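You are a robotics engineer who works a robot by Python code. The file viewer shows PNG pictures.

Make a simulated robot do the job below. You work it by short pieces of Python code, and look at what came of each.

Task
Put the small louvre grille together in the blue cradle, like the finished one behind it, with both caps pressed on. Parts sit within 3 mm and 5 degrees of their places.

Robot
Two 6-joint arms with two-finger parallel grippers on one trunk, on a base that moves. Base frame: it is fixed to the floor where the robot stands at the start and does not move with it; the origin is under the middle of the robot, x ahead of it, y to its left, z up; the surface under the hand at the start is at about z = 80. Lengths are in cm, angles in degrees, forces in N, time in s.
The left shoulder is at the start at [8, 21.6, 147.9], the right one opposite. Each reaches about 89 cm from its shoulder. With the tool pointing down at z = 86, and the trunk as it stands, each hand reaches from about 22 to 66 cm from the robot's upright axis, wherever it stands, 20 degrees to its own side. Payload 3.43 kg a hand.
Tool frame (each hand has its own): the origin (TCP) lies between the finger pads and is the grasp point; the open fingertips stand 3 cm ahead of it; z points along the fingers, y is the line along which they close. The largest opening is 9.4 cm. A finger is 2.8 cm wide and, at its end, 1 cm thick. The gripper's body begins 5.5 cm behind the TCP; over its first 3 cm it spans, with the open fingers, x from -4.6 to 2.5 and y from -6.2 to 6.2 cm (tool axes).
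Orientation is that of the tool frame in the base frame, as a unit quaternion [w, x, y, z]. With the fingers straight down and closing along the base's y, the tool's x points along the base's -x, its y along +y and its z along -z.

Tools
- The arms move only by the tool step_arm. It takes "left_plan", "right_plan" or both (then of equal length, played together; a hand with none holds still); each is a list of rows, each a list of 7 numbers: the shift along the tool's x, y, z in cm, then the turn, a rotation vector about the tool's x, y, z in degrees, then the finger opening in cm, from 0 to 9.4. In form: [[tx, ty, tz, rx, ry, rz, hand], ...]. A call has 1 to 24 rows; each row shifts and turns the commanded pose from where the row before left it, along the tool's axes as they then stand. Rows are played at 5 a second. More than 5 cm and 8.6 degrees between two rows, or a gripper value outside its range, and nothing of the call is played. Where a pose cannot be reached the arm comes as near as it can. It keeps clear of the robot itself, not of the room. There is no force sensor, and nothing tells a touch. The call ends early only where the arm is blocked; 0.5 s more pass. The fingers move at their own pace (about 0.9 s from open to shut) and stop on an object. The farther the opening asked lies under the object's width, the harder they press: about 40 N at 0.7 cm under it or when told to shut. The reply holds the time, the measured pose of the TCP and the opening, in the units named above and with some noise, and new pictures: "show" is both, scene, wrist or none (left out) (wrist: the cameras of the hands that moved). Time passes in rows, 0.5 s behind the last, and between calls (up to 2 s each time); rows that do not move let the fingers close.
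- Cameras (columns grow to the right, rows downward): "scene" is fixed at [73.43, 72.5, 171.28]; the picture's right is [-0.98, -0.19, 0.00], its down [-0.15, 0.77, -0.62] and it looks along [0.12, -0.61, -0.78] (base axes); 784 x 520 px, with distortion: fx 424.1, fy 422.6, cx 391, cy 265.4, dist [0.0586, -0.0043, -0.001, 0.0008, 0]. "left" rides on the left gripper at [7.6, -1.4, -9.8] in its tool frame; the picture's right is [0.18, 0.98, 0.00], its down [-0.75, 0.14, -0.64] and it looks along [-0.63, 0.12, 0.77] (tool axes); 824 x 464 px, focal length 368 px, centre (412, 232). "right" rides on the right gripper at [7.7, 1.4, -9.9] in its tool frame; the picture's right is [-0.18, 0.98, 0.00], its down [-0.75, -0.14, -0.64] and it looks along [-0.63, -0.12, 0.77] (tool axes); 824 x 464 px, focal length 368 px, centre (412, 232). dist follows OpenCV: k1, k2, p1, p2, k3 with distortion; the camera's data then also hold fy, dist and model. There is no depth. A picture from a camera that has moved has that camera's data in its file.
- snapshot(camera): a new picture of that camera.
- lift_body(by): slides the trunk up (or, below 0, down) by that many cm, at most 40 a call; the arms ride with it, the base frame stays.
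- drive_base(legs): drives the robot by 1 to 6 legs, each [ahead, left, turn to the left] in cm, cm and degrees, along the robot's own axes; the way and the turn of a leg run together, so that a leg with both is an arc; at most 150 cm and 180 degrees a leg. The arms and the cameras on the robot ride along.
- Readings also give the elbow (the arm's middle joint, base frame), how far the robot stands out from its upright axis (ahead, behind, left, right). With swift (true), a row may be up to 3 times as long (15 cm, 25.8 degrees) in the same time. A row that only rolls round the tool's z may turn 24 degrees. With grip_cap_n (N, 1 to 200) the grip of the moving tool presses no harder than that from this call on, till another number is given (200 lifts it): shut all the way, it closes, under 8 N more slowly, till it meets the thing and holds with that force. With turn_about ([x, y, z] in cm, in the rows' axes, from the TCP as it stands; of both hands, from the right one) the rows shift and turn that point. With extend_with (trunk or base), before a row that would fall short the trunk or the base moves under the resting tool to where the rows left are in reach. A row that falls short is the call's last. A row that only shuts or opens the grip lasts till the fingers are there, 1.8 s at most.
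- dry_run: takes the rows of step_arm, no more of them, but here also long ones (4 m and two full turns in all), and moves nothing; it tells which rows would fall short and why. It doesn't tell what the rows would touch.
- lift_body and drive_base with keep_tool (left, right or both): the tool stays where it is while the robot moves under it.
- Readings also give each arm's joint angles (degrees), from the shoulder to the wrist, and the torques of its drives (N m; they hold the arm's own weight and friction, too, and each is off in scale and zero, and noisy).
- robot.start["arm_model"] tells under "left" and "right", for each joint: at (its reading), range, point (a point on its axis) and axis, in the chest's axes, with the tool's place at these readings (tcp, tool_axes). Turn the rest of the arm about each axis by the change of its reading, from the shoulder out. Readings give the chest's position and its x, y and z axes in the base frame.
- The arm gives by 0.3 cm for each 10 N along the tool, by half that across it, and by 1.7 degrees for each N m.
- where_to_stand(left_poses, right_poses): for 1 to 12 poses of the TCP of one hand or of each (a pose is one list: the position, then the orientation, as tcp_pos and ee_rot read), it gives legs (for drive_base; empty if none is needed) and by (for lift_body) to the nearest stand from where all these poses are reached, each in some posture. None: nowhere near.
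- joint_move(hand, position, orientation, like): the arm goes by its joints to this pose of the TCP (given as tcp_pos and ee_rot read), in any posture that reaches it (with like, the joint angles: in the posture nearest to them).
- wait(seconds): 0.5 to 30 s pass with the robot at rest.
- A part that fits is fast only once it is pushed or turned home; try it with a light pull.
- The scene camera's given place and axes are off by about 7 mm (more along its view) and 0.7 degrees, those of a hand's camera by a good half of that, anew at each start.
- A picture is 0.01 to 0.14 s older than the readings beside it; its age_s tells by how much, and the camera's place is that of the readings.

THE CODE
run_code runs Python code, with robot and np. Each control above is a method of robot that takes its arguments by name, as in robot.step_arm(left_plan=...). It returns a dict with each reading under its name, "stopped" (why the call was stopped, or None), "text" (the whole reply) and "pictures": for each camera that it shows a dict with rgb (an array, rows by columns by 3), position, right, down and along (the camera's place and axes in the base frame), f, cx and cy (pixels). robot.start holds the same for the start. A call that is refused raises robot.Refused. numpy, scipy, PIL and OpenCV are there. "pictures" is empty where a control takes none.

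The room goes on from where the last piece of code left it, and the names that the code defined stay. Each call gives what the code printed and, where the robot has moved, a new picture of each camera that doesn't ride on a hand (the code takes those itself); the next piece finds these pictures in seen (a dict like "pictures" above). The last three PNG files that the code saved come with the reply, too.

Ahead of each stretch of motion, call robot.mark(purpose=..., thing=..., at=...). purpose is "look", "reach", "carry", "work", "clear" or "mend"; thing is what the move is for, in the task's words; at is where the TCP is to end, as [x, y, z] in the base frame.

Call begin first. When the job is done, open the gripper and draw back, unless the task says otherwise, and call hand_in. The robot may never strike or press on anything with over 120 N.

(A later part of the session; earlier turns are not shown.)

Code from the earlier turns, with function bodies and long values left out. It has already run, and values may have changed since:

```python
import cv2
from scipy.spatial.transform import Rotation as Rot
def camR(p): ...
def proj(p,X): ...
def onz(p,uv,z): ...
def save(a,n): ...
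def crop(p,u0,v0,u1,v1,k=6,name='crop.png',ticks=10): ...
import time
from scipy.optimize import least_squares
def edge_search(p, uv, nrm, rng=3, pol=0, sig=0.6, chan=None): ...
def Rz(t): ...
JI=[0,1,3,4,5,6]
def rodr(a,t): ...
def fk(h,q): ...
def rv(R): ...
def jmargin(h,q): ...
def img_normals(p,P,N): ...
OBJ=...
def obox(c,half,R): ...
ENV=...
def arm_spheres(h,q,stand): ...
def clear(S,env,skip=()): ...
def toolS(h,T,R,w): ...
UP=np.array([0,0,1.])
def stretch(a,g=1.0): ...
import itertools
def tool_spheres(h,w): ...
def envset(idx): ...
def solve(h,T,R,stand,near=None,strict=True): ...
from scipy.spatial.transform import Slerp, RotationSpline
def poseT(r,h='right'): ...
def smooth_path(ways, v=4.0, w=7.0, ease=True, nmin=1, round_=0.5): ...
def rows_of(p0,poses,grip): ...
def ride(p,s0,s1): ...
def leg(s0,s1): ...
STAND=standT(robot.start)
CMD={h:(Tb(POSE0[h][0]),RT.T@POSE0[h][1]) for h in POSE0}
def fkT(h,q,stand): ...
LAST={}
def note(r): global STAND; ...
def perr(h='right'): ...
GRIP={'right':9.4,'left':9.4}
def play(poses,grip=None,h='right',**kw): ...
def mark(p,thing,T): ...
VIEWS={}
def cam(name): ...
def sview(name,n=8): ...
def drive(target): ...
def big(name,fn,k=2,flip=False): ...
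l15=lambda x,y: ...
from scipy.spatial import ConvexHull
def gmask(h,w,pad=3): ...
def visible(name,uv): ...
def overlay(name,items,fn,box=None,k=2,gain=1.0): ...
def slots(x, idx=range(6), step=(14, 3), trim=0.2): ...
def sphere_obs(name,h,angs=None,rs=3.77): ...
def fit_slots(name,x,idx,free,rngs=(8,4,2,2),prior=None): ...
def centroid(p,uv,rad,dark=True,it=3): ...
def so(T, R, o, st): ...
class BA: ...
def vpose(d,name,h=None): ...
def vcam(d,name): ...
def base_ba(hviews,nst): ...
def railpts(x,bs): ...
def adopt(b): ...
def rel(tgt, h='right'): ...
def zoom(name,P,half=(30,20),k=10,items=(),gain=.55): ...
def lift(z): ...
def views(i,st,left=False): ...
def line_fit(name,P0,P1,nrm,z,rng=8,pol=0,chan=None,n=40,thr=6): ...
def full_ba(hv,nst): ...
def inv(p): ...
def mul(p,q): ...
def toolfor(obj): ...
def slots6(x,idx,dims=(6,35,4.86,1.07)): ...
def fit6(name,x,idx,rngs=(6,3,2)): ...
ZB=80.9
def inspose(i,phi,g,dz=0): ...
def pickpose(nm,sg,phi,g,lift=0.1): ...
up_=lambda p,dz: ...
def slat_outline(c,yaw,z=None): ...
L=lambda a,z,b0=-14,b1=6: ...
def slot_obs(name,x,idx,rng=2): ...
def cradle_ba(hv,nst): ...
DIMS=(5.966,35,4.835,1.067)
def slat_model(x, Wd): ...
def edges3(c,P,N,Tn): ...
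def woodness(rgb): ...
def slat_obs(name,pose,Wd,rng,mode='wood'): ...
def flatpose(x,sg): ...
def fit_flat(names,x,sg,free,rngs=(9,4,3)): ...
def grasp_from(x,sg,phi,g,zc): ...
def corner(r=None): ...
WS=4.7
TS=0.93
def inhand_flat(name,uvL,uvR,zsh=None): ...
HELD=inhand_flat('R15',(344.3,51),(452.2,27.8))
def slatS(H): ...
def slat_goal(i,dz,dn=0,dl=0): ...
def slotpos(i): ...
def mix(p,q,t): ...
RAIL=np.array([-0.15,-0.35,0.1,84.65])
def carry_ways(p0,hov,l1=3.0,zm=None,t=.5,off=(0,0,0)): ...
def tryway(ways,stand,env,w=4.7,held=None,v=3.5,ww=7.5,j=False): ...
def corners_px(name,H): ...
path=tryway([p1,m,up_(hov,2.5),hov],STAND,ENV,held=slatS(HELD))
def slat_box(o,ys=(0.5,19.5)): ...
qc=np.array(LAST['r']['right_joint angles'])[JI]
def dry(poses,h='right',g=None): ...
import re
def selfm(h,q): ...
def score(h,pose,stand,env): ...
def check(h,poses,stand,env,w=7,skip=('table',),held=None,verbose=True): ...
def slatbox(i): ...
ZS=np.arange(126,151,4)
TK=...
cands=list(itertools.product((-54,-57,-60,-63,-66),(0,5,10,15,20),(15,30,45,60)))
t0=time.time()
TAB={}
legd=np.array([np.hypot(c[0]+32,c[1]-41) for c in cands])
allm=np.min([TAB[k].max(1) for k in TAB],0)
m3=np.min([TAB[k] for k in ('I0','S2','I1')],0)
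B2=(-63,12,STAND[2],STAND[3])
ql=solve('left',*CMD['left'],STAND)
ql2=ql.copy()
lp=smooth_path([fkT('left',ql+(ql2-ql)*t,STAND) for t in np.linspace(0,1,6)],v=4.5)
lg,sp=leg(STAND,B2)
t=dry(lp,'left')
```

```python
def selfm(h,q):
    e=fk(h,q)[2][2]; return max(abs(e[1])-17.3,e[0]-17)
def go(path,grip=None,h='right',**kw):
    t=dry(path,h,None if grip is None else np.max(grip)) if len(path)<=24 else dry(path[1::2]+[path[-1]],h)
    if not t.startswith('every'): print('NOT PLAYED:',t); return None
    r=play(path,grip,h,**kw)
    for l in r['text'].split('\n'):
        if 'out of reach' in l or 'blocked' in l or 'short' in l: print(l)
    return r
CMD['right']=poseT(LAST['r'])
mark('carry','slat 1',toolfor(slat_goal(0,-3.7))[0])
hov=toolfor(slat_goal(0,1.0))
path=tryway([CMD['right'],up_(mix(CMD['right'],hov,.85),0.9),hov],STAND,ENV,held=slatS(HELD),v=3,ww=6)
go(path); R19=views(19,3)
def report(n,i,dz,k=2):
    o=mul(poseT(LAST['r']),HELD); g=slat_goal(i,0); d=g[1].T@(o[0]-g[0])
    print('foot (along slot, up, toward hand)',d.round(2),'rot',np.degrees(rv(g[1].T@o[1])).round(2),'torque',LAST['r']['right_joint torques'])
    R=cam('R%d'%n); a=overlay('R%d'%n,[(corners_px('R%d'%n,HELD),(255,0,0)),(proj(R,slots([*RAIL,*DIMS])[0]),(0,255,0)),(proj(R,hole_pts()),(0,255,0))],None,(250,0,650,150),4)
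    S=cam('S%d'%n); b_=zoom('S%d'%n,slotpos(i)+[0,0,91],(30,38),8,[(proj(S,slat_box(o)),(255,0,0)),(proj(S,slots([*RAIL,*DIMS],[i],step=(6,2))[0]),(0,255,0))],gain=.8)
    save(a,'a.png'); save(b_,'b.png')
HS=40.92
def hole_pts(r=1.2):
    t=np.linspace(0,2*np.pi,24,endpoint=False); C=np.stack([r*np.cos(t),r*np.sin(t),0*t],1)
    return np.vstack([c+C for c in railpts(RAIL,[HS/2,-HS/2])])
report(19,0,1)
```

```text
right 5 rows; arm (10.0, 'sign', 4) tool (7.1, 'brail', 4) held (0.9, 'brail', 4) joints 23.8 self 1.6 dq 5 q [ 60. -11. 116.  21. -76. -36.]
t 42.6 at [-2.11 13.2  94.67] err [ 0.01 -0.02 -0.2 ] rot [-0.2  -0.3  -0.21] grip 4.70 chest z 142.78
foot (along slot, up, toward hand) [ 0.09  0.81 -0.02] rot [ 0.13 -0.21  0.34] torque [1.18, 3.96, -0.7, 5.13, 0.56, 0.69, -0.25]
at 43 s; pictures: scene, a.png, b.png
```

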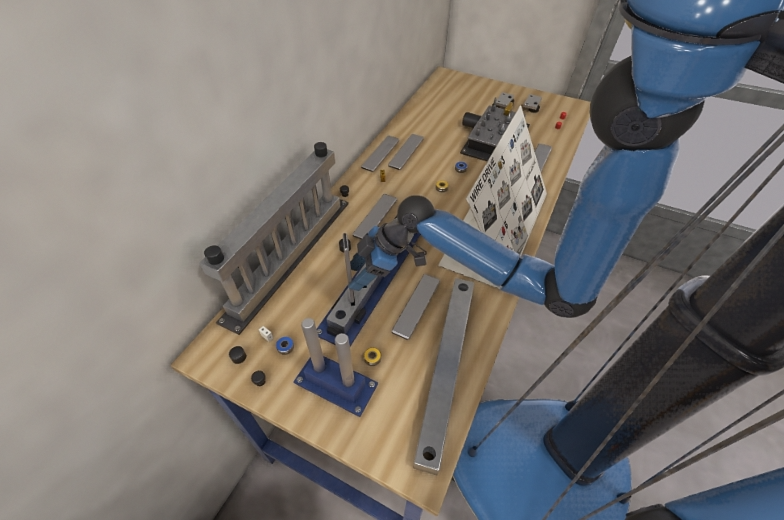

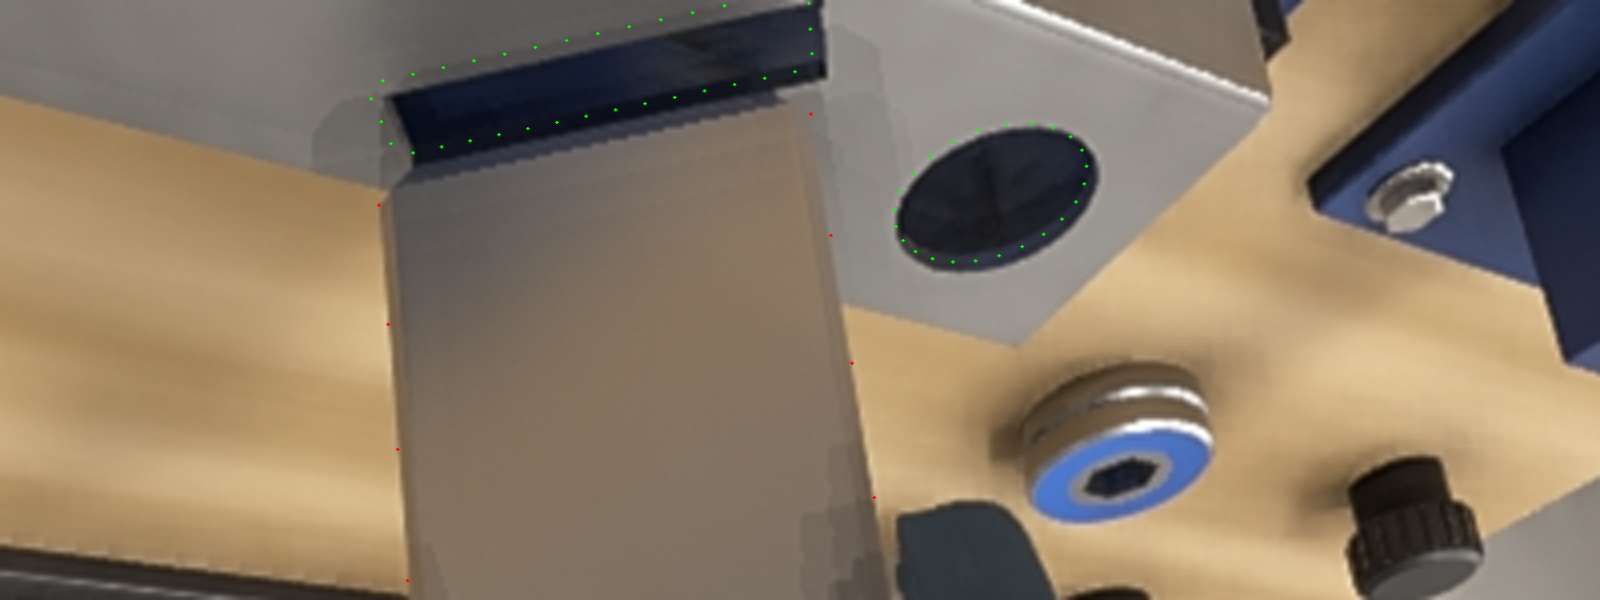

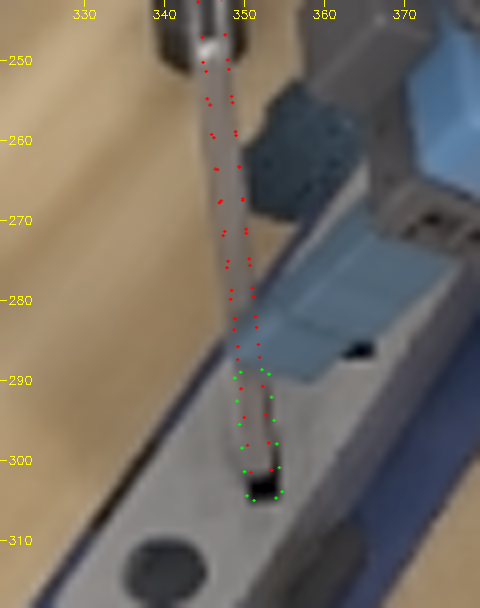

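```python
def slat_mask(name,H,pad=4):
    v=VIEWS[name]; o=mul((v['T'],v['R']),H); P=np.array([(s*WS/2,y,t*TS/2) for s in (1,-1) for t in (1,-1) for y in (.5,12)]+[(s*2.15,0,t*.28) for s in (1,-1) for t in (1,-1)])@o[1].T+o[0]
    uv=proj(cam(name),P); m=np.zeros((464,824),np.uint8); cv2.fillConvexPoly(m,np.round(uv[ConvexHull(uv).vertices]).astype(np.int32),1); return cv2.dilate(m,np.ones((2*pad+1,)*2,np.uint8))>0
def rail_model(x,idx,holes=(0,1),r=1.22):
    P,N,_=slots([*x[:4],*DIMS],idx,step=(24,6),trim=.15) if len(idx) else (np.zeros((0,3)),np.zeros((0,3)),None)
    t=np.linspace(0,2*np.pi,32,endpoint=False); C=np.stack([np.cos(t),np.sin(t),0*t],1)
    for k in holes:
        P=np.vstack([P,railpts(x,[HS/2*(1-2*k)])[0]+(x[4] if len(x)>4 else r)*C]); N=np.vstack([N,C])
    return P,N
def fit_rail(name,x,idx,holes,free,H=None,rngs=(6,3,2),zsig=None):
    c=cam(name); x=np.array(x,float); x0=x.copy(); free=list(free); m=slat_mask(name,H,3) if H is not None else np.zeros((464,824),bool)
    def full(y): z=x.copy(); z[free]=y; return z
    for rng in rngs:
        P,N=rail_model(x,idx,holes); uv,nn=img_normals(c,P,N); off,st=edge_search(c,uv,nn,rng,pol=1); E=uv+off[:,None]*nn
        i=np.clip(np.round(E).astype(int),0,[823,463]); ok=visible(name,E)&(st>8)&~m[i[:,1],i[:,0]]&(((P-c['position'])@camR(c)[2])>3)
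        s=least_squares(lambda y:np.r_[((proj(c,rail_model(full(y),idx,holes)[0])-E)*nn).sum(1)[ok],[] if zsig is None else [(full(y)[3]-x0[3])/zsig]],x[free],loss='soft_l1',f_scale=.4); x=full(s.x)
    print(name,x.round(3).tolist(),ok.sum(),np.median(np.abs(s.fun)).round(2)); return x
for fr in ([0,1,4],[0,1,3,4],[0,1,2,3,4]): xr=fit_rail('R19',[*RAIL,1.22],[0],[0],fr,HELD)
for n in ('R17','R18'): fit_rail(n,[*RAIL,1.22],[0],[0],[0,1,3,4],HELD)
```

```text
R19 [-0.06, -0.143, 0.1, 84.65, 1.275] 61 0.28
R19 [0.096, 0.007, 0.1, 84.447, 1.286] 61 0.24
R19 [-0.021, -0.007, -0.231, 84.47, 1.289] 61 0.14
R17 [-0.038, -0.102, 0.1, 84.825, 1.275] 41 0.14
R18 [0.092, 0.069, 0.1, 84.349, 1.296] 34 0.08
at 43 s; pictures: none, as the robot has not moved
```

```python
def edgeon(name,i,ln,zr=(82,106),nr=(-2.5,2.5),k=40):
    # resample the scene picture in the plane normal to the slot, at lateral offset ln
    g=slat_goal(i,0); ns=np.arange(nr[0],nr[1],1/k); zs=np.arange(zr[1],zr[0],-1/k*1.0)
    Nn,Z=np.meshgrid(ns,zs); P=g[0]+ln*g[1][:,0]+Nn.ravel()[:,None]*g[1][:,2]; P[:,2]=Z.ravel()
    uv=proj(cam(name),P).reshape(*Z.shape,2).astype(np.float32); return cv2.remap(VIEWS[name]['rgb'],uv[...,0],uv[...,1],cv2.INTER_CUBIC),ns,zs
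ims=[]
for n in ('S16','S19'):
    a,ns,zs=edgeon(n,0,-2.35); a=stretch(a)
    for x_ in (-.5,0,.5): c_=int((x_+2.5)*40); a[::6,c_]=(255,0,0)
    ims.append(a)
save(np.hstack(ims),'a.png')
for n,z0,z1 in (('S16',85,88),('S19',84.8,85.3),('S19',86.3,87.5),('S19',88,89.5),('S19',97,99),('S19',101,103)):
    a,ns,zs=edgeon(n,0,-2.35,(z0,z1),(-1.2,1.21),5); print(n,z0,a.astype(float).mean((0,2)).round(0).astype(int).tolist(),(a[...,0].astype(float)-a[...,2]).mean(0).round(0).astype(int).tolist())
```

```text
S16 85 [116, 117, 126, 95, 27, 5, 6, 5, 37, 105, 123, 115, 115] [5, 5, 4, 2, -1, -4, -4, -3, 1, 3, 5, 6, 5]
S19 84.8 [107, 107, 103, 86, 24, 2, 1, 1, 28, 94, 103, 100, 101] [5, 4, 4, 2, 1, 0, 0, 0, 1, 3, 3, 4, 4]
S19 86.3 [101, 92, 85, 87, 89, 88, 89, 86, 47, 68, 100, 100, 101] [4, 4, 4, 4, 6, 7, 8, 9, 7, 5, 4, 4, 4]
S19 88 [102, 96, 95, 104, 90, 85, 90, 77, 61, 94, 97, 99, 97] [5, 5, 5, 6, 8, 10, 11, 11, 9, 6, 4, 4, 4]
S19 97 [108, 105, 104, 95, 89, 93, 94, 86, 79, 68, 64, 61, 57] [56, 54, 50, 39, 27, 18, 15, 16, 20, 23, 22, 18, 11]
S19 101 [116, 118, 124, 108, 93, 96, 95, 93, 95, 101, 88, 74, 47] [57, 55, 49, 38, 25, 18, 16, 20, 27, 31, 27, 17, 3]
at 43 s; pictures: a.png
```

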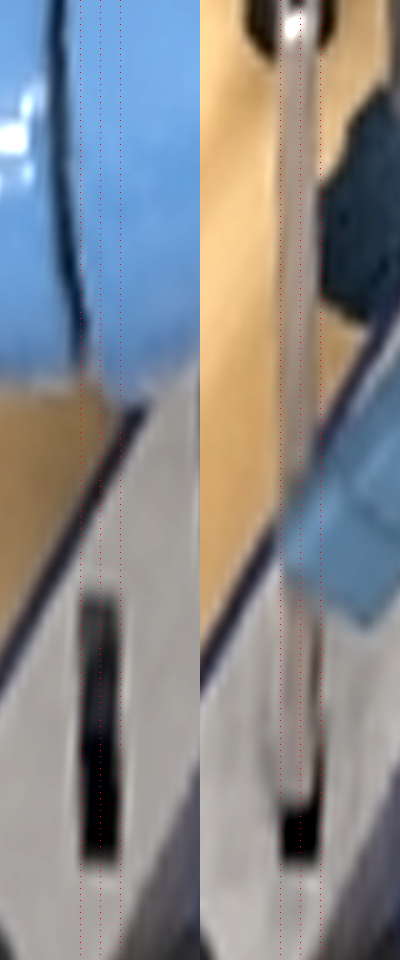

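```python
def slat_cmd(i,dz,dn,dl): return rel(toolfor(slat_goal(i,dz,dn,dl)))
DN,DL=0.02,-0.08
ps=[slat_cmd(0,d,DN,DL) for d in (0.65,0.0,-0.7)]
go(ps); R20=views(20,3); report(20,0,0)
```

```text
t 43.8 at [-2.14 13.23 93.2 ] err [ 0.06 -0.07 -0.17] rot [-0.2   0.26 -0.22] grip 4.70 chest z 142.78
foot (along slot, up, toward hand) [-0.07 -0.69  0.08] rot [-0.46 -0.02 -0.32] torque [1.04, 4.23, -0.88, 5.79, 0.64, 0.67, -0.23]
at 44 s; pictures: scene, a.png, b.png
```

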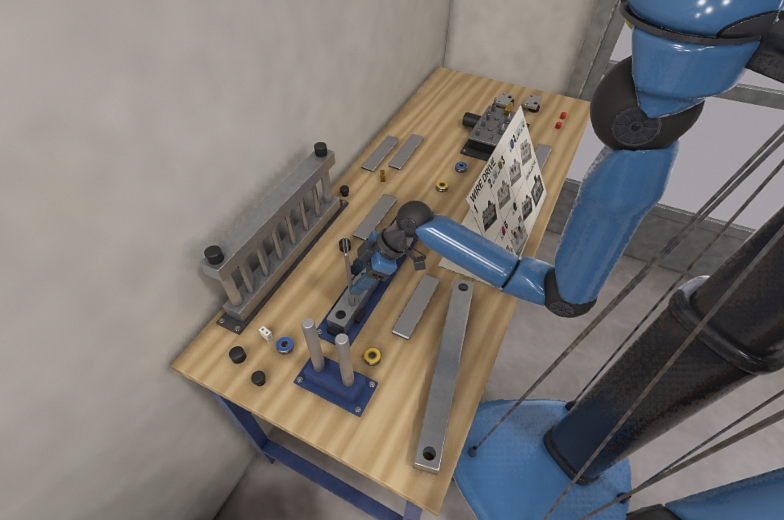

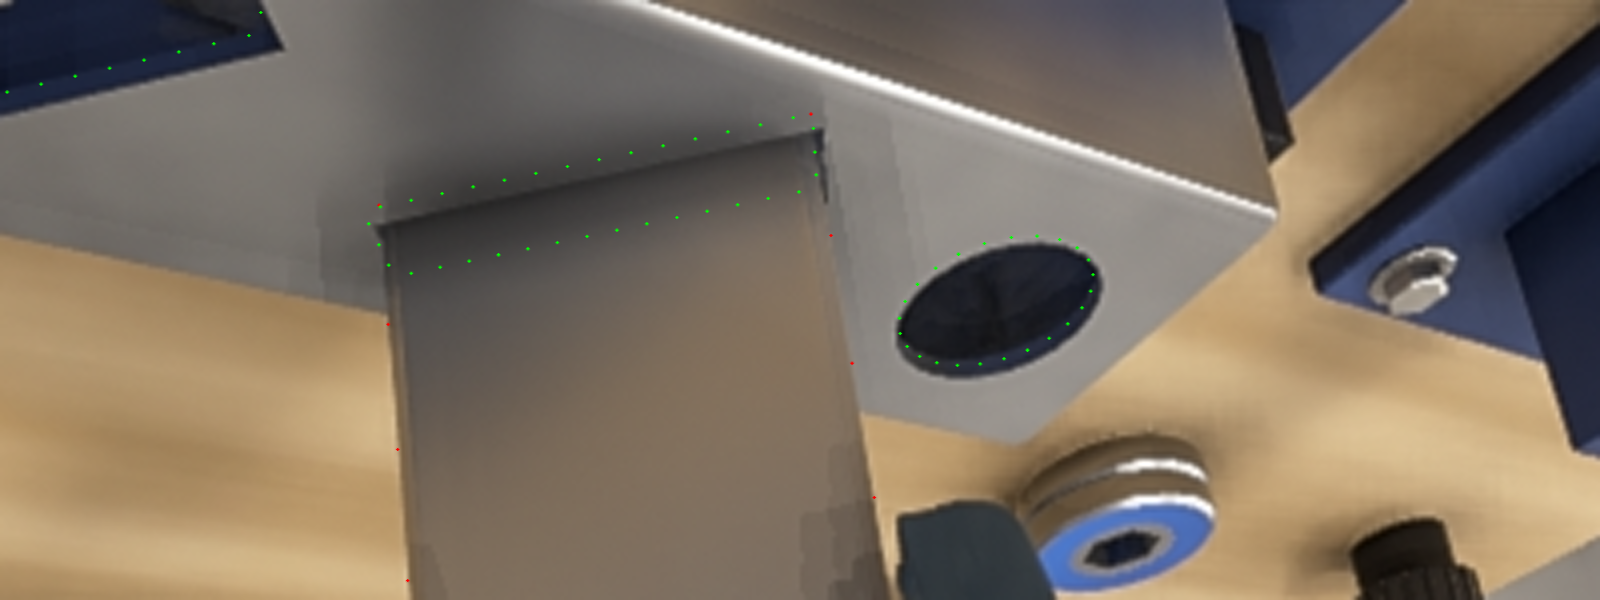

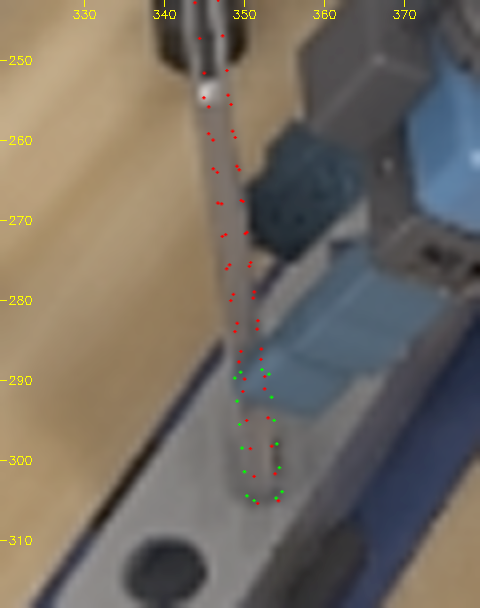

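```python
T,R=CMD['right']
go([(T+[0,0,-d],R) for d in (0.8,1.8,2.7,3.2,3.45)]); R21=views(21,3); report(21,0,0)
```

```text
t 45.0 at [-2.3  13.21 90.08] err [-0.1  -0.09  0.16] rot [-0.01 -0.41 -0.27] grip 4.70 chest z 142.87
foot (along slot, up, toward hand) [-0.1  -3.78  0.12] rot [ 0.2  -0.07 -0.09] torque [1.22, 1.57, -0.3, 2.98, 0.29, 0.0, -0.21]
at 45 s; pictures: scene, a.png, b.png
```

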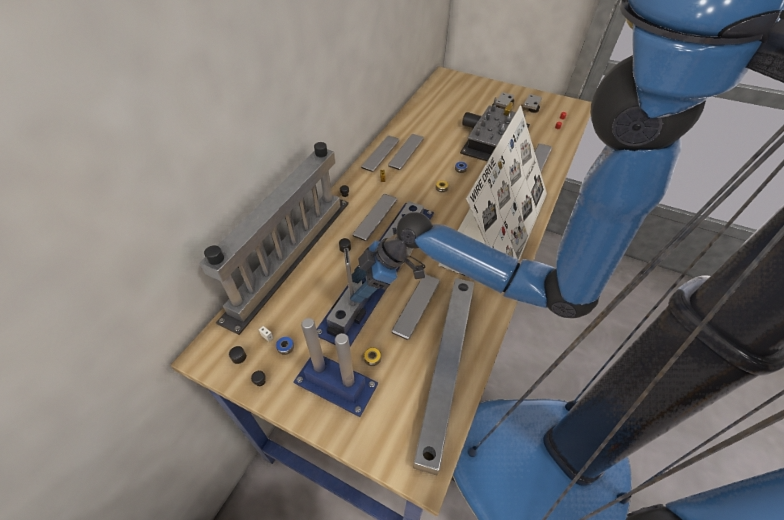

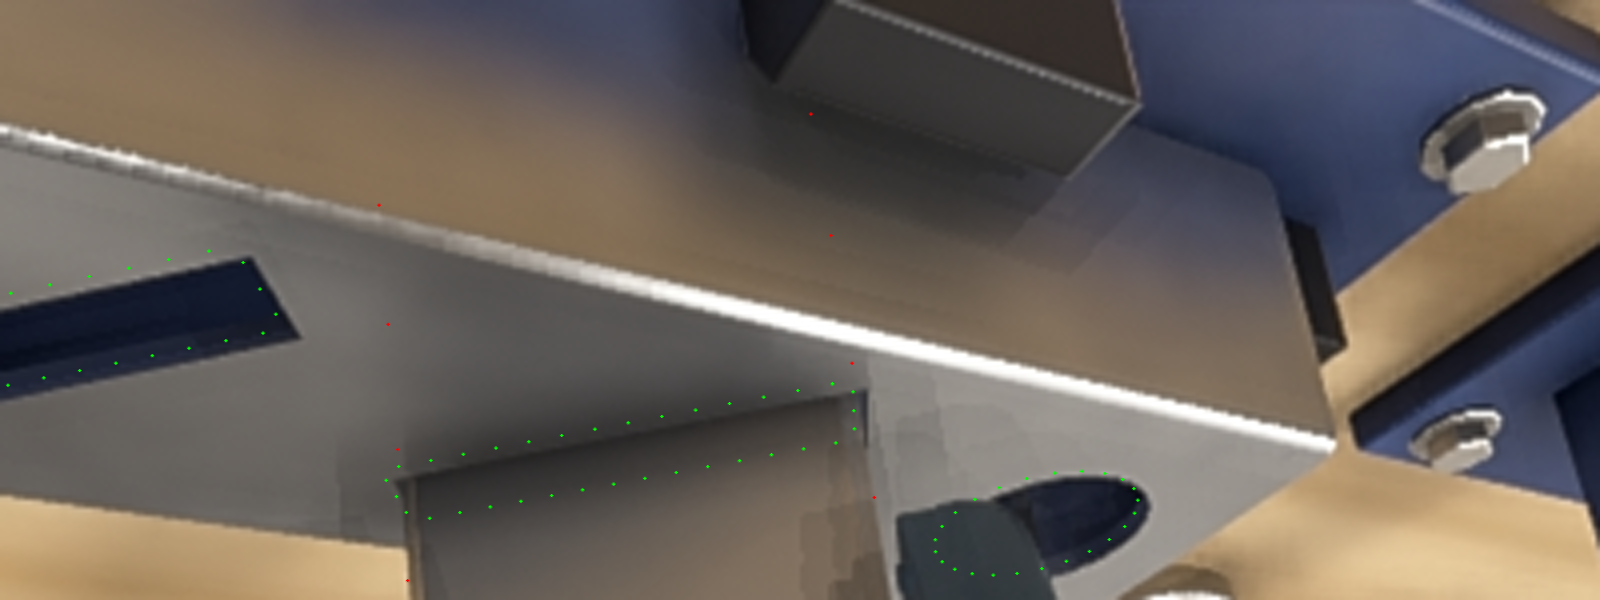

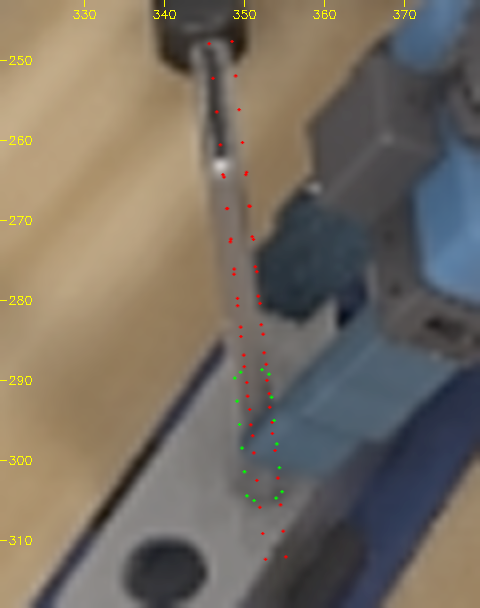

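```python
def fit_rail_multi(names,x,free,Hs,idx=range(6),holes=(0,1),rngs=(6,3,2)):
    x=np.array(x,float); free=list(free); ms=[slat_mask(n,H,3) if H is not None else np.zeros((464,824),bool) for n,H in zip(names,Hs)]
    def full(y): z=x.copy(); z[free]=y; return z
    for rng in rngs:
        P,N=rail_model(x,idx,holes); ob=[]
        for n,m in zip(names,ms):
            c=cam(n); fr=((P-c['position'])@camR(c)[2])>3; uv,nn=img_normals(c,P,N); off,st=edge_search(c,np.clip(uv,-50,900),nn,rng,pol=1); E=uv+off[:,None]*nn
            i=np.clip(np.round(E),0,[823,463]).astype(int); ob.append((c,E,nn,visible(n,E)&(st>8)&~m[i[:,1],i[:,0]]&fr))
        s=least_squares(lambda y:np.concatenate([((proj(c,rail_model(full(y),idx,holes)[0])-E)*nn).sum(1)[ok] for c,E,nn,ok in ob]),x[free],loss='soft_l1',f_scale=.4); x=full(s.x)
    print(names,x.round(3).tolist(),[int(o[3].sum()) for o in ob],np.median(np.abs(s.fun)).round(2)); return x
xr=fit_rail_multi(['R19','R20','R21'],[-.06,-.14,0.1,84.65,1.27],[0,1,2,3,4],[HELD]*3,range(2),(0,))
print('slot0',railpts(xr,[2.5*DIMS[0]]),'foot',mul(poseT(LAST['r']),HELD)[0])
fit_rail_multi(['R21'],xr,[0,1,3],[HELD],range(2),(0,),(3,2));
```

```text
['R19', 'R20', 'R21'] [0.007, -0.188, 0.239, 84.654, 1.273] [54, 75, 76] 0.47
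slot0 [[-0.06 14.73 84.65]] foot [-0.33 14.58 80.87]
['R21'] [-0.085, -0.218, 0.239, 84.701, 1.273] [76] 0.23
at 45 s; pictures: none, as the robot has not moved
```

```python
RAIL=np.array([-0.07,-0.2,0.1,84.67]); ZB=80.88
def fastclear(S,Bs):
    C,Hf,Rs=Bs; q=np.abs(np.einsum('bnk,bkj->bnj',S[None,:,:3]-C[:,None],Rs))-Hf[:,None]
    return (np.linalg.norm(np.maximum(q,0),axis=2)+np.minimum(q.max(2),0)-S[None,:,3]).min()
def pack(env): v=list(env.values()); return np.array([x[0] for x in v]),np.array([x[1] for x in v]),np.array([x[2] for x in v])
def plan_via(head,tail,stand,env,w,held=None,h='right',nv=1,want=3.0,iters=160,seed=0,v=3.8,ww=7.6):
    rng=np.random.default_rng(seed); Bs=pack(env); TSph=tool_spheres(h,w)
    if held is not None: TSph=np.vstack([TSph,held])
    a,b_=head[-1],tail[0]
    def ways(x):
        out=[]
        for k in range(nv):
            m=mix(a,b_,(k+1)/(nv+1)); y=x[6*k:6*k+6]; out.append((m[0]+y[:3],Rot.from_rotvec(np.radians(y[3:]*3)).as_matrix()@m[1]))
        return [a]+out+[b_]
    def cost(x):
        wy=ways(x); c=0; ps=[]
        for p,q in zip(wy[:-1],wy[1:]):
            c+=np.linalg.norm(p[0]-q[0])/v+np.degrees(np.linalg.norm(rv(p[1].T@q[1])))/ww; sl=Slerp([0,1],Rot.from_matrix([p[1],q[1]]))
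            ts=np.linspace(0,1,7 if nv==1 else 5)[1:]; ps+=[(p[0]+(q[0]-p[0])*t,R) for t,R in zip(ts,sl(ts).as_matrix())]
        for p in ps[:-1]:
            q=solve(h,*p,stand,strict=False)
            if q is None: c+=60; continue
            S=TSph.copy(); S[:,:3]=S[:,:3]@p[1].T+p[0]
            d=fastclear(np.vstack([S,arm_spheres(h,q,stand)]),Bs)
            c+=3*max(0,want-d)**2+.5*max(0,4-jmargin(h,q))**2+6*max(0,1.0-selfm(h,q))**2+.02*max(0,25-q[2])**2+.02*max(0,25+q[4])**2
        return c
    x=np.zeros(6*nv); x[2::6]=2; best=cost(x); sg=3.
    for it in range(iters):
        y=x+rng.normal(size=len(x))*sg*(rng.random(len(x))<.5); c=cost(y)
        if c<best: x,best=y,c; sg=min(sg*1.3,5)
        else: sg=max(sg*.95,.4)
    return smooth_path(head[:-1]+ways(x)+tail[1:],v=v,w=ww)
def back(p,d,dz=0): return p[0]-d*p[1][:,2]+[0,0,dz],p[1]
PHI,G=55,7.8; OFF=np.array([-0.2,0.1,0]); pk=pickpose('S2',-1,PHI,G); Z1=135.
p0=up_(CMD['right'],0.33); pre=up_(pk,3.2+STAND[3]-Z1)
t0=time.time(); path=plan_via([p0,back(p0,5.5)],[pre],STAND,envset([0]),6.4,nv=2); print(time.time()-t0)
check('right',path,STAND,envset([0]),6.4); check('right',path[3:],STAND,envset([0]),6.4)
sp=[(*STAND[:3],z) for z in np.linspace(STAND[3],Z1,5)]
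check('right',[ride(pre,STAND,s) for s in sp],sp,envset([0]),6.4); check('right',[up_(pk,d) for d in (3,0)],sp[-1],envset([0]),6.4); print(dry([p0]+path))
print(np.array([p[0] for p in path]).round(1).tolist())
```

```text
8.019638538360596
right 17 rows; arm (6.9, 'sign', 16) tool (0.9, 's0', 0) held (99, '') joints 13.7 self -0.2 dq 7 q [ 67.  27.  57. -55. -80. -91.]
right 14 rows; arm (6.9, 'sign', 13) tool (3.7, 's0', 0) held (99, '') joints 13.7 self 2.6 dq 7 q [ 67.  27.  57. -55. -80. -91.]
right 5 rows; arm (6.5, 'sign', 1) tool (3.4, 'brail', 4) held (99, '') joints 35.0 self 22.5 dq 0 q [ 67.  27.  57. -55. -80. -91.]
right 2 rows; arm (6.5, 'sign', 1) tool (3.0, 'brail', 1) held (99, '') joints 35.2 self 22.6 dq 9 q [ 67.  29.  48. -57. -76. -84.]
right hand would fall short: row 3 (row 3: the arm would meet the robot's body; short by 2.2 cm and 0.0 degrees; another posture of the arm reaches the last pose; with extend_with the robot looks for a place from which the rows are in reach)
[[-2.8, 12.9, 91.3], [-4.0, 11.9, 93.4], [-4.2, 10.4, 94.6], [-3.5, 8.8, 94.7], [-2.7, 7.2, 94.7], [-1.8, 5.6, 94.7], [-0.9, 3.8, 94.6], [0.2, 1.6, 94.6], [1.4, -0.8, 94.5], [2.6, -3.2, 94.4], [3.8, -5.6, 94.3], [5.0, -8.0, 94.2], [6.2, -10.2, 94.2], [7.4, -12.4, 94.1], [8.7, -14.6, 94.0], [9.6, -16.4, 94.0], [10.0, -17.1, 94.0]]
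at 45 s; pictures: scene
```

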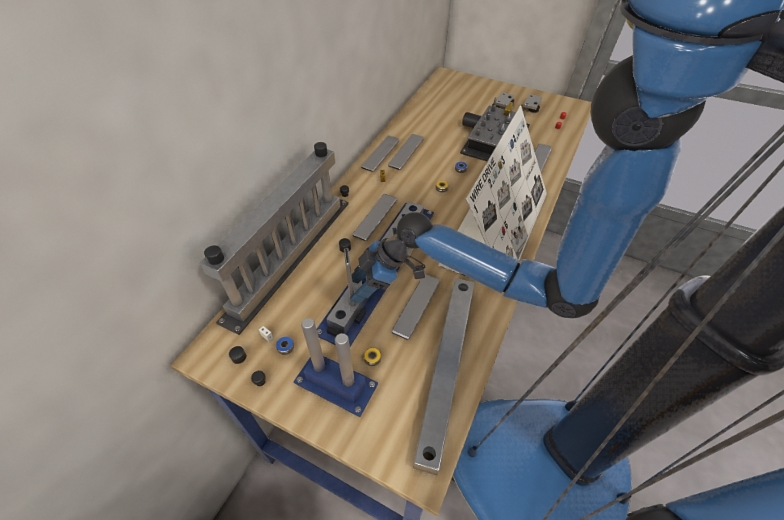

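```python
def peel(p,dn=3.0,dz=1.5,ang=8):
    n=Rz(np.radians(35))@[-1.,0,0]; l=np.cross(UP,n); K=p[0]+p[1]@[-1.4,0,3]; R=rodr(l,np.radians(-ang))@p[1]
    if R[2,2]>p[1][2,2]: R=rodr(l,np.radians(ang))@p[1]
    return K+dn*n+[0,0,dz]-R@[-1.4,0,3],R
path=plan_via([p0,peel(p0)],[pre],STAND,envset([0]),6.4,nv=2)
ok=check('right',path,STAND,envset([0]),6.4); check('right',path[3:],STAND,envset([0]),6.4); t=dry([p0]+path); print(t)
if t.startswith('every'):
    mark('clear','slat 1',peel(p0)[0]); play([p0,p0],[4.7,6.4])
    mark('reach','slat 2',pk[0]); go(path,6.4); R22=views(22,3)
    it=[(proj(R22,slat_outline(np.array(OBJ[n][:2])+OFF[:2],OBJ[n][2])),(255,0,0)) for n in ('S2',)]+[(proj(R22,slots([*RAIL,*DIMS])[0]),(0,255,0))]
    overlay('R22',it,'a.png',k=1.5);
```

```text
right 16 rows; arm (6.9, 'sign', 15) tool (1.0, 's0', 0) held (99, '') joints 16.0 self 1.2 dq 8 q [ 67.  27.  57. -55. -80. -91.]
right 13 rows; arm (6.9, 'sign', 12) tool (3.4, 's0', 0) held (99, '') joints 16.0 self 5.6 dq 6 q [ 67.  27.  57. -55. -80. -91.]
every row is in reach
t 45.7 at [-2.09 13.14 90.13] err [ 0.11 -0.17 -0.12] rot [-0.28  0.26 -0.38] grip 6.42 chest z 142.82
t 49.3 at [  9.97 -17.38  93.89] err [-0.08 -0.26 -0.1 ] rot [-0.28  0.22 -0.02] grip 6.42 chest z 142.82
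at 49 s; pictures: scene, a.png
```

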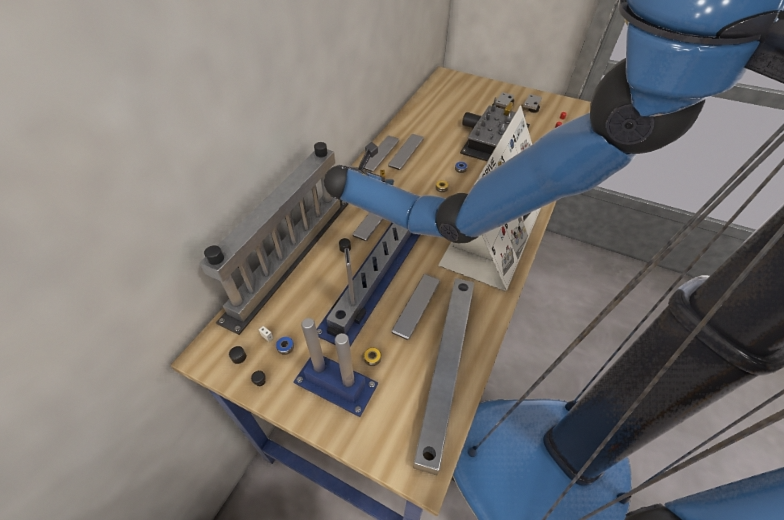

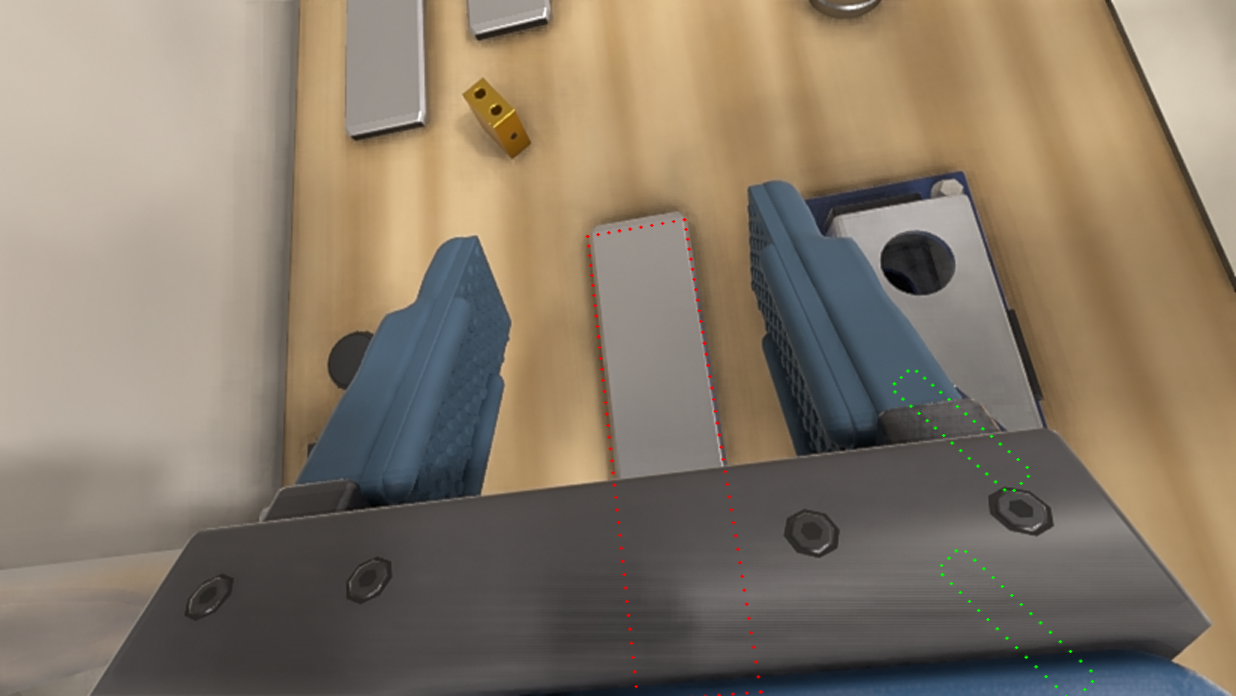

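```python
x22,_=fit_flat(['R22'],[10.0,-26.8,-.3,80.7,4.65],-1,[0,1,2,4])
print('bench back edge',onz(R22,l15(296,100),80),onz(R22,l15(286,400),80),'S3 sides',onz(R22,l15(347,110),80.7),onz(R22,l15(425,100),80.7))
print('right hole',fit_rail('R22',[*RAIL,1.27],[],[1],[0,1,4],None,(9,4,2)))
lift(Z1); R23=views(23,3)
x23,_=fit_flat(['R23'],x22,-1,[0,1,2,4]); fit_flat(['R22','R23'],x23,-1,[0,1,2,3,4],(3,2))
T,R=flatpose(x23,-1); overlay('R23',[(proj(R23,slat_model(None,x23[4])[0]@R.T+T),(255,0,0))],'a.png',(320,20,560,300),3);
```

```text
['R22'] [9.893, -27.16, -0.226, 80.7, 4.763] 101 0.2
bench back edge [ 28.92 -39.12  80.  ] [ 28.68 -20.97  80.  ] S3 sides [ 25.17 -36.97  80.7 ] [ 20.53 -36.54  80.7 ]
R22 [-0.277, -0.741, 0.1, 84.67, 1.269] 22 0.17
right hole [-0.28 -0.74  0.1  84.67  1.27]
t 50.8 chest z 135.12 at [  9.94 -17.25  86.2 ] err [-0.1  -0.13  0.03] rot [-0.24 -0.06  0.13] grip 6.42
['R23'] [9.919, -26.872, -0.277, 80.7, 4.779] 99 0.2
['R22', 'R23'] [9.886, -26.513, -0.259, 81.155, 4.66] 177 0.23
at 51 s; pictures: scene, a.png
```

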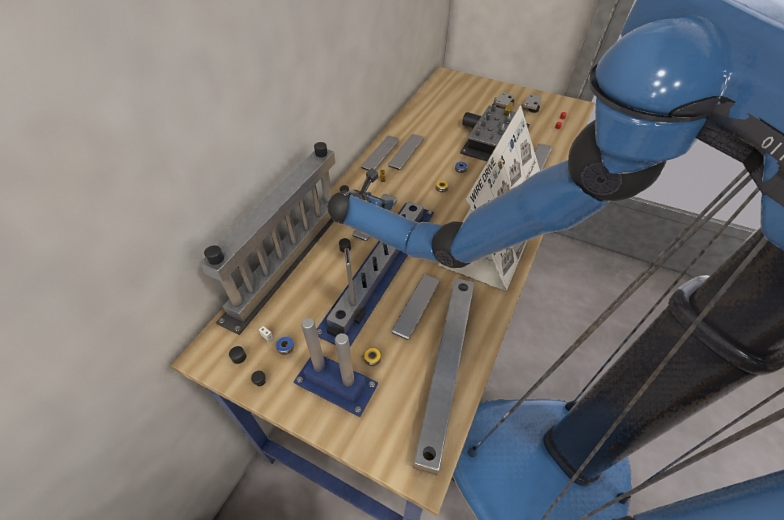

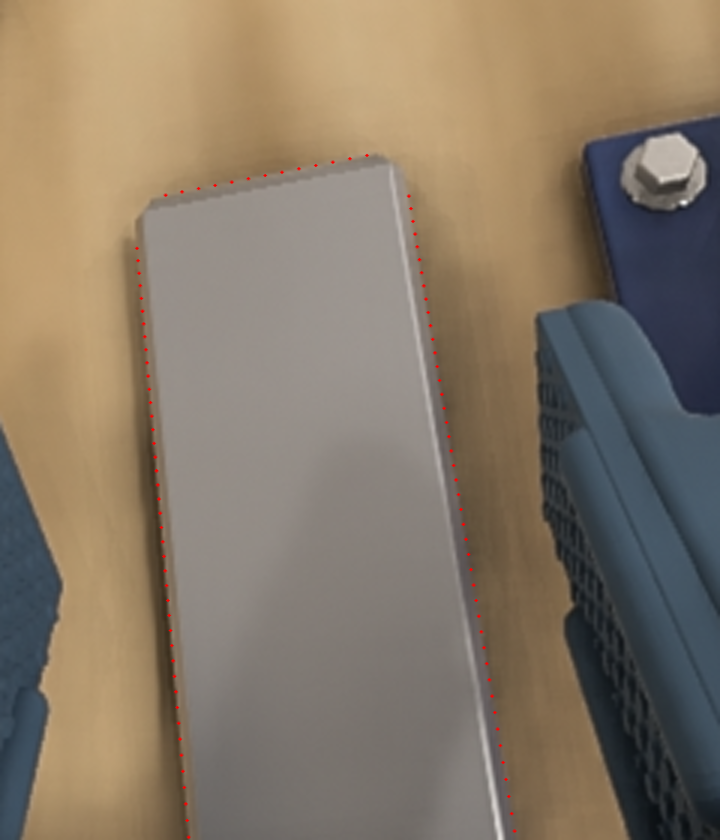

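```python
x23,_=fit_flat(['R23'],[*x23[:3],80.95,4.7],-1,[0,1,2,3],(3,2))
tg=grasp_from(x23,-1,PHI,G,x23[3]-0.87); c_=rel(tg)
go([up_(c_,1.9),up_(c_,0.7),up_(c_,0.15),c_],6.0); print('corner',corner(),LAST['r']['right_joint torques'],'miss',poseT(LAST['r'])[0]-tg[0])
R24=views(24,3); x24,_=fit_flat(['R24'],x23,-1,[0,1,2,3],(4,2)); print('corner below shoulder',x24[3]-corner()[2])
```

```text
['R23'] [9.905, -26.658, -0.264, 80.971, 4.7] 96 0.18
t 51.8 at [  9.95 -17.11  82.79] err [-0.11 -0.03 -0.15] rot [-0.17  0.28  0.26] grip 6.01 chest z 135.12
corner [  9.92 -18.76  79.92] [1.35, 14.73, -0.39, 3.79, -0.84, -0.05, -0.21] miss [-0.    0.1  -0.18]
numpy/_core/fromnumeric.py:3860: RuntimeWarning: Mean of empty slice.
  return _methods._mean(a, axis=axis, dtype=dtype,
numpy/_core/_methods.py:144: RuntimeWarning: invalid value encountered in scalar divide
  ret = ret.dtype.type(ret / rcount)
['R24'] [-77.977, -21698.864, 146.153, 0.543, 4.7] 0 nan
corner below shoulder -79.37783269638301
at 52 s; pictures: scene
```

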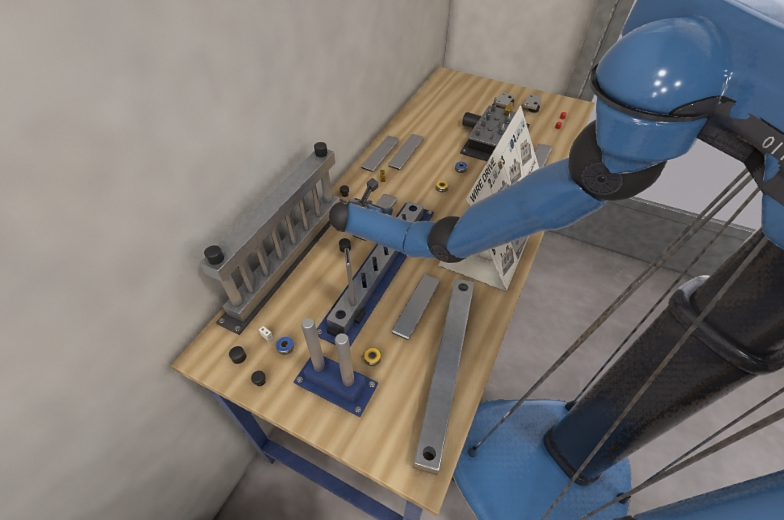

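```python
T,R=flatpose(x23,-1); overlay('R24',[(proj(R24,slat_model(None,4.7)[0]@R.T+T),(255,0,0))],'a.png',(280,0,600,330),3);
x24,_=fit_flat(['R24'],x23,-1,[0,2,3],(4,2))
```

```text
['R24'] [9.946, -26.658, -0.153, 80.696, 4.7] 91 0.17
at 52 s; pictures: a.png
```

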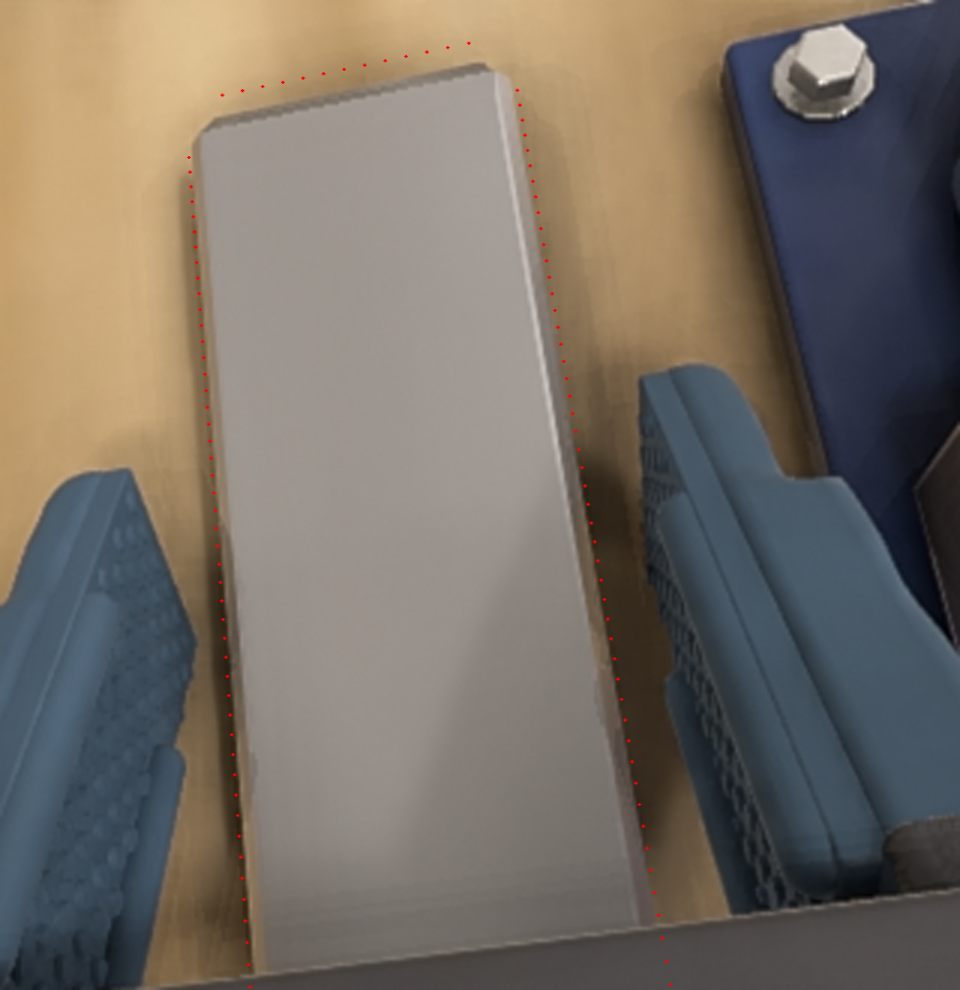

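```python
play([CMD['right']],3.4); R25=views(25,3)
def corner_crops(c,pL,pR,fn='a.png'):
    save(np.hstack([stretch(crop(c,int(pL[0])-12,max(0,int(pL[1])-22),int(pL[0])+24,max(0,int(pL[1])-22)+44,12,None,5)),stretch(crop(c,int(pR[0])-24,max(0,int(pR[1])-18),int(pR[0])+12,max(0,int(pR[1])-18)+44,12,None,5))]),fn)
corner_crops(R25,(344,50),(450,28))
```

```text
t 52.9 at [  9.99 -17.08  82.78] err [-0.06 -0.01 -0.16] rot [-0.22  0.13  0.16] grip 4.70 chest z 135.12
at 53 s; pictures: scene, a.png
```

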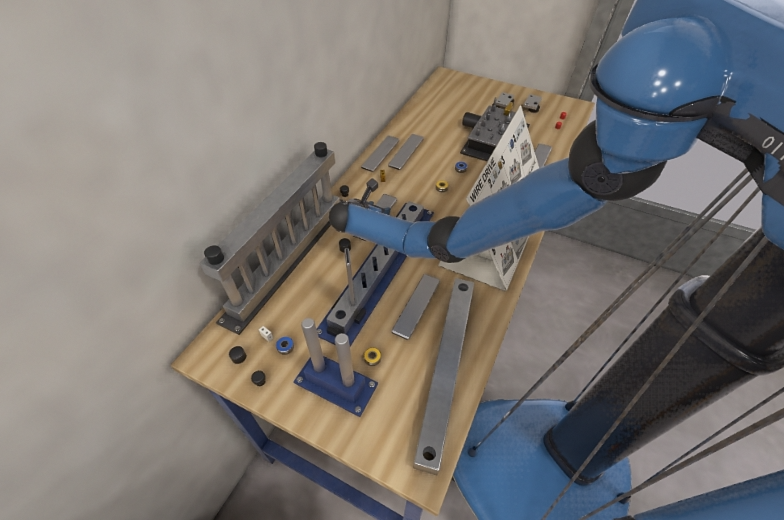

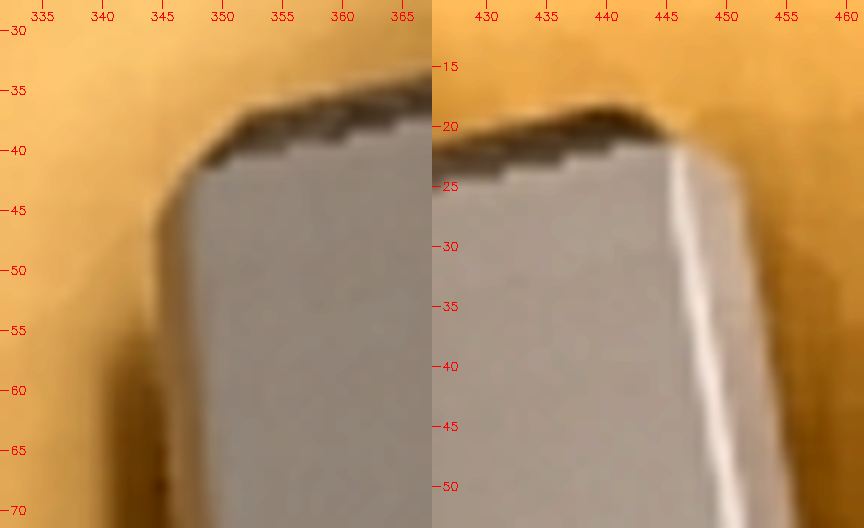

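```python
def held_from(name,uvL,uvR):
    H=inhand_flat(name,uvL,uvR); return H[0]-0.18*H[1][:,2],H[1]
HELD=held_from('R25',(344.3,46.3),(451.2,23.7)); HELD1=HELD
p0=CMD['right']; hov=toolfor(slat_goal(1,1.0))
for Z2 in (144,150):
    st2=(*STAND[:3],Z2); p1=up_(p0,Z2-STAND[3])
    path=plan_via([p1],[up_(hov,2.2),hov],st2,envset([0]),4.7,held=slatS(HELD),nv=1,want=2.8)
    check('right',path[:-2],st2,envset([0]),4.7,(),slatS(HELD)); check('right',[toolfor(slat_goal(1,d)) for d in (1,-4)]+[peel(toolfor(slat_goal(1,-4)))],st2,envset([0]),6.4)
    print([round(score('right',up_(pickpose('S5',-1,60,10),d),st2,envset([0,1])),1) for d in (0,4)])
```

```text
shoulder z from width 80.73
g 7.91 yaw vs tool -0.25 end square 0.31 corner below shoulder 0.82
right 14 rows; arm (6.5, 'sign', 13) tool (3.1, 's0', 13) held (2.7, 's0', 13) joints 10.7 self 3.6 dq 9 q [ 70.  -7. 117.  22. -87. -47.]
right 3 rows; arm (5.1, 'sign', 1) tool (2.4, 'brail', 1) held (99, '') joints 31.8 self 1.8 dq 11 q [ 71. -10. 111.  20. -83. -48.]
[3.1, np.float64(1.2)]
right 14 rows; arm (7.2, 'sign', 13) tool (3.2, 's0', 13) held (2.8, 'brail', 11) joints 20.9 self 3.0 dq 8 q [ 71.  -8. 107.  23. -77. -51.]
right 3 rows; arm (5.2, 'sign', 1) tool (2.4, 'brail', 1) held (99, '') joints 35.7 self 1.9 dq 10 q [ 71. -10. 101.  21. -73. -52.]
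[3.1, 3.1]
at 53 s; pictures: none, as the robot has not moved
```

```python
mark('carry','slat 2',toolfor(slat_goal(1,-3.8))[0])
lift(150.4)
hov=rel(toolfor(slat_goal(1,1.0)))
path=plan_via([CMD['right']],[up_(hov,2.2),hov],STAND,envset([0]),4.7,held=slatS(HELD),nv=1,want=2.8)
ok=check('right',path[:-2],STAND,envset([0]),4.7,(),slatS(HELD))
def scene_offset(n,i,ref=None):
    ims=[]
    for nm in ([ref] if ref else [])+['S%d'%n]:
        a,ns,zs=edgeon(nm,i,-2.35,(82,105),(-3,3),28); a=stretch(a)
        for x_ in (-.5,0,.5): a[::7,int((x_+3)*28)]=(255,0,0)
        ims.append(a)
    return np.hstack(ims)
def report(n,i,ref=None):
    o=mul(poseT(LAST['r']),HELD); g=slat_goal(i,0); d=g[1].T@(o[0]-g[0])
    print('foot (along slot, up, toward hand)',d.round(2),'rot',np.degrees(rv(g[1].T@o[1])).round(2),'torque',LAST['r']['right_joint torques'])
    R=cam('R%d'%n); a=overlay('R%d'%n,[(corners_px('R%d'%n,HELD),(255,0,0)),(proj(R,slots([*RAIL,*DIMS])[0]),(0,255,0)),(proj(R,hole_pts(1.27)),(0,255,0))],None,(300,0,590,161),4)
    save(np.hstack([a,scene_offset(n,i,ref)]),'a.png')
if ok[2]>2 and go(path): R26=views(26,3); report(26,1,'S23')
```

```text
t 55.4 chest z 150.30 at [  9.98 -17.28  98.  ] err [-0.07 -0.21 -0.22] rot [-0.16  0.21  0.11] grip 4.70
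right 14 rows; arm (7.4, 'sign', 13) tool (3.0, 's0', 13) held (2.7, 's0', 13) joints 22.3 self 3.0 dq 7 q [ 71.  -8. 107.  23. -77. -52.]
t 59.6 at [-2.07  7.43 95.3 ] err [-0.02 -0.09 -0.15] rot [0.17 0.16 0.07] grip 4.70 chest z 150.31
foot (along slot, up, toward hand) [-0.11  1.08 -0.15] rot [ 0.23 -0.04 -0.24] torque [0.75, 4.3, -1.26, 5.13, 0.63, 0.41, -0.2]
at 60 s; pictures: scene, a.png
```

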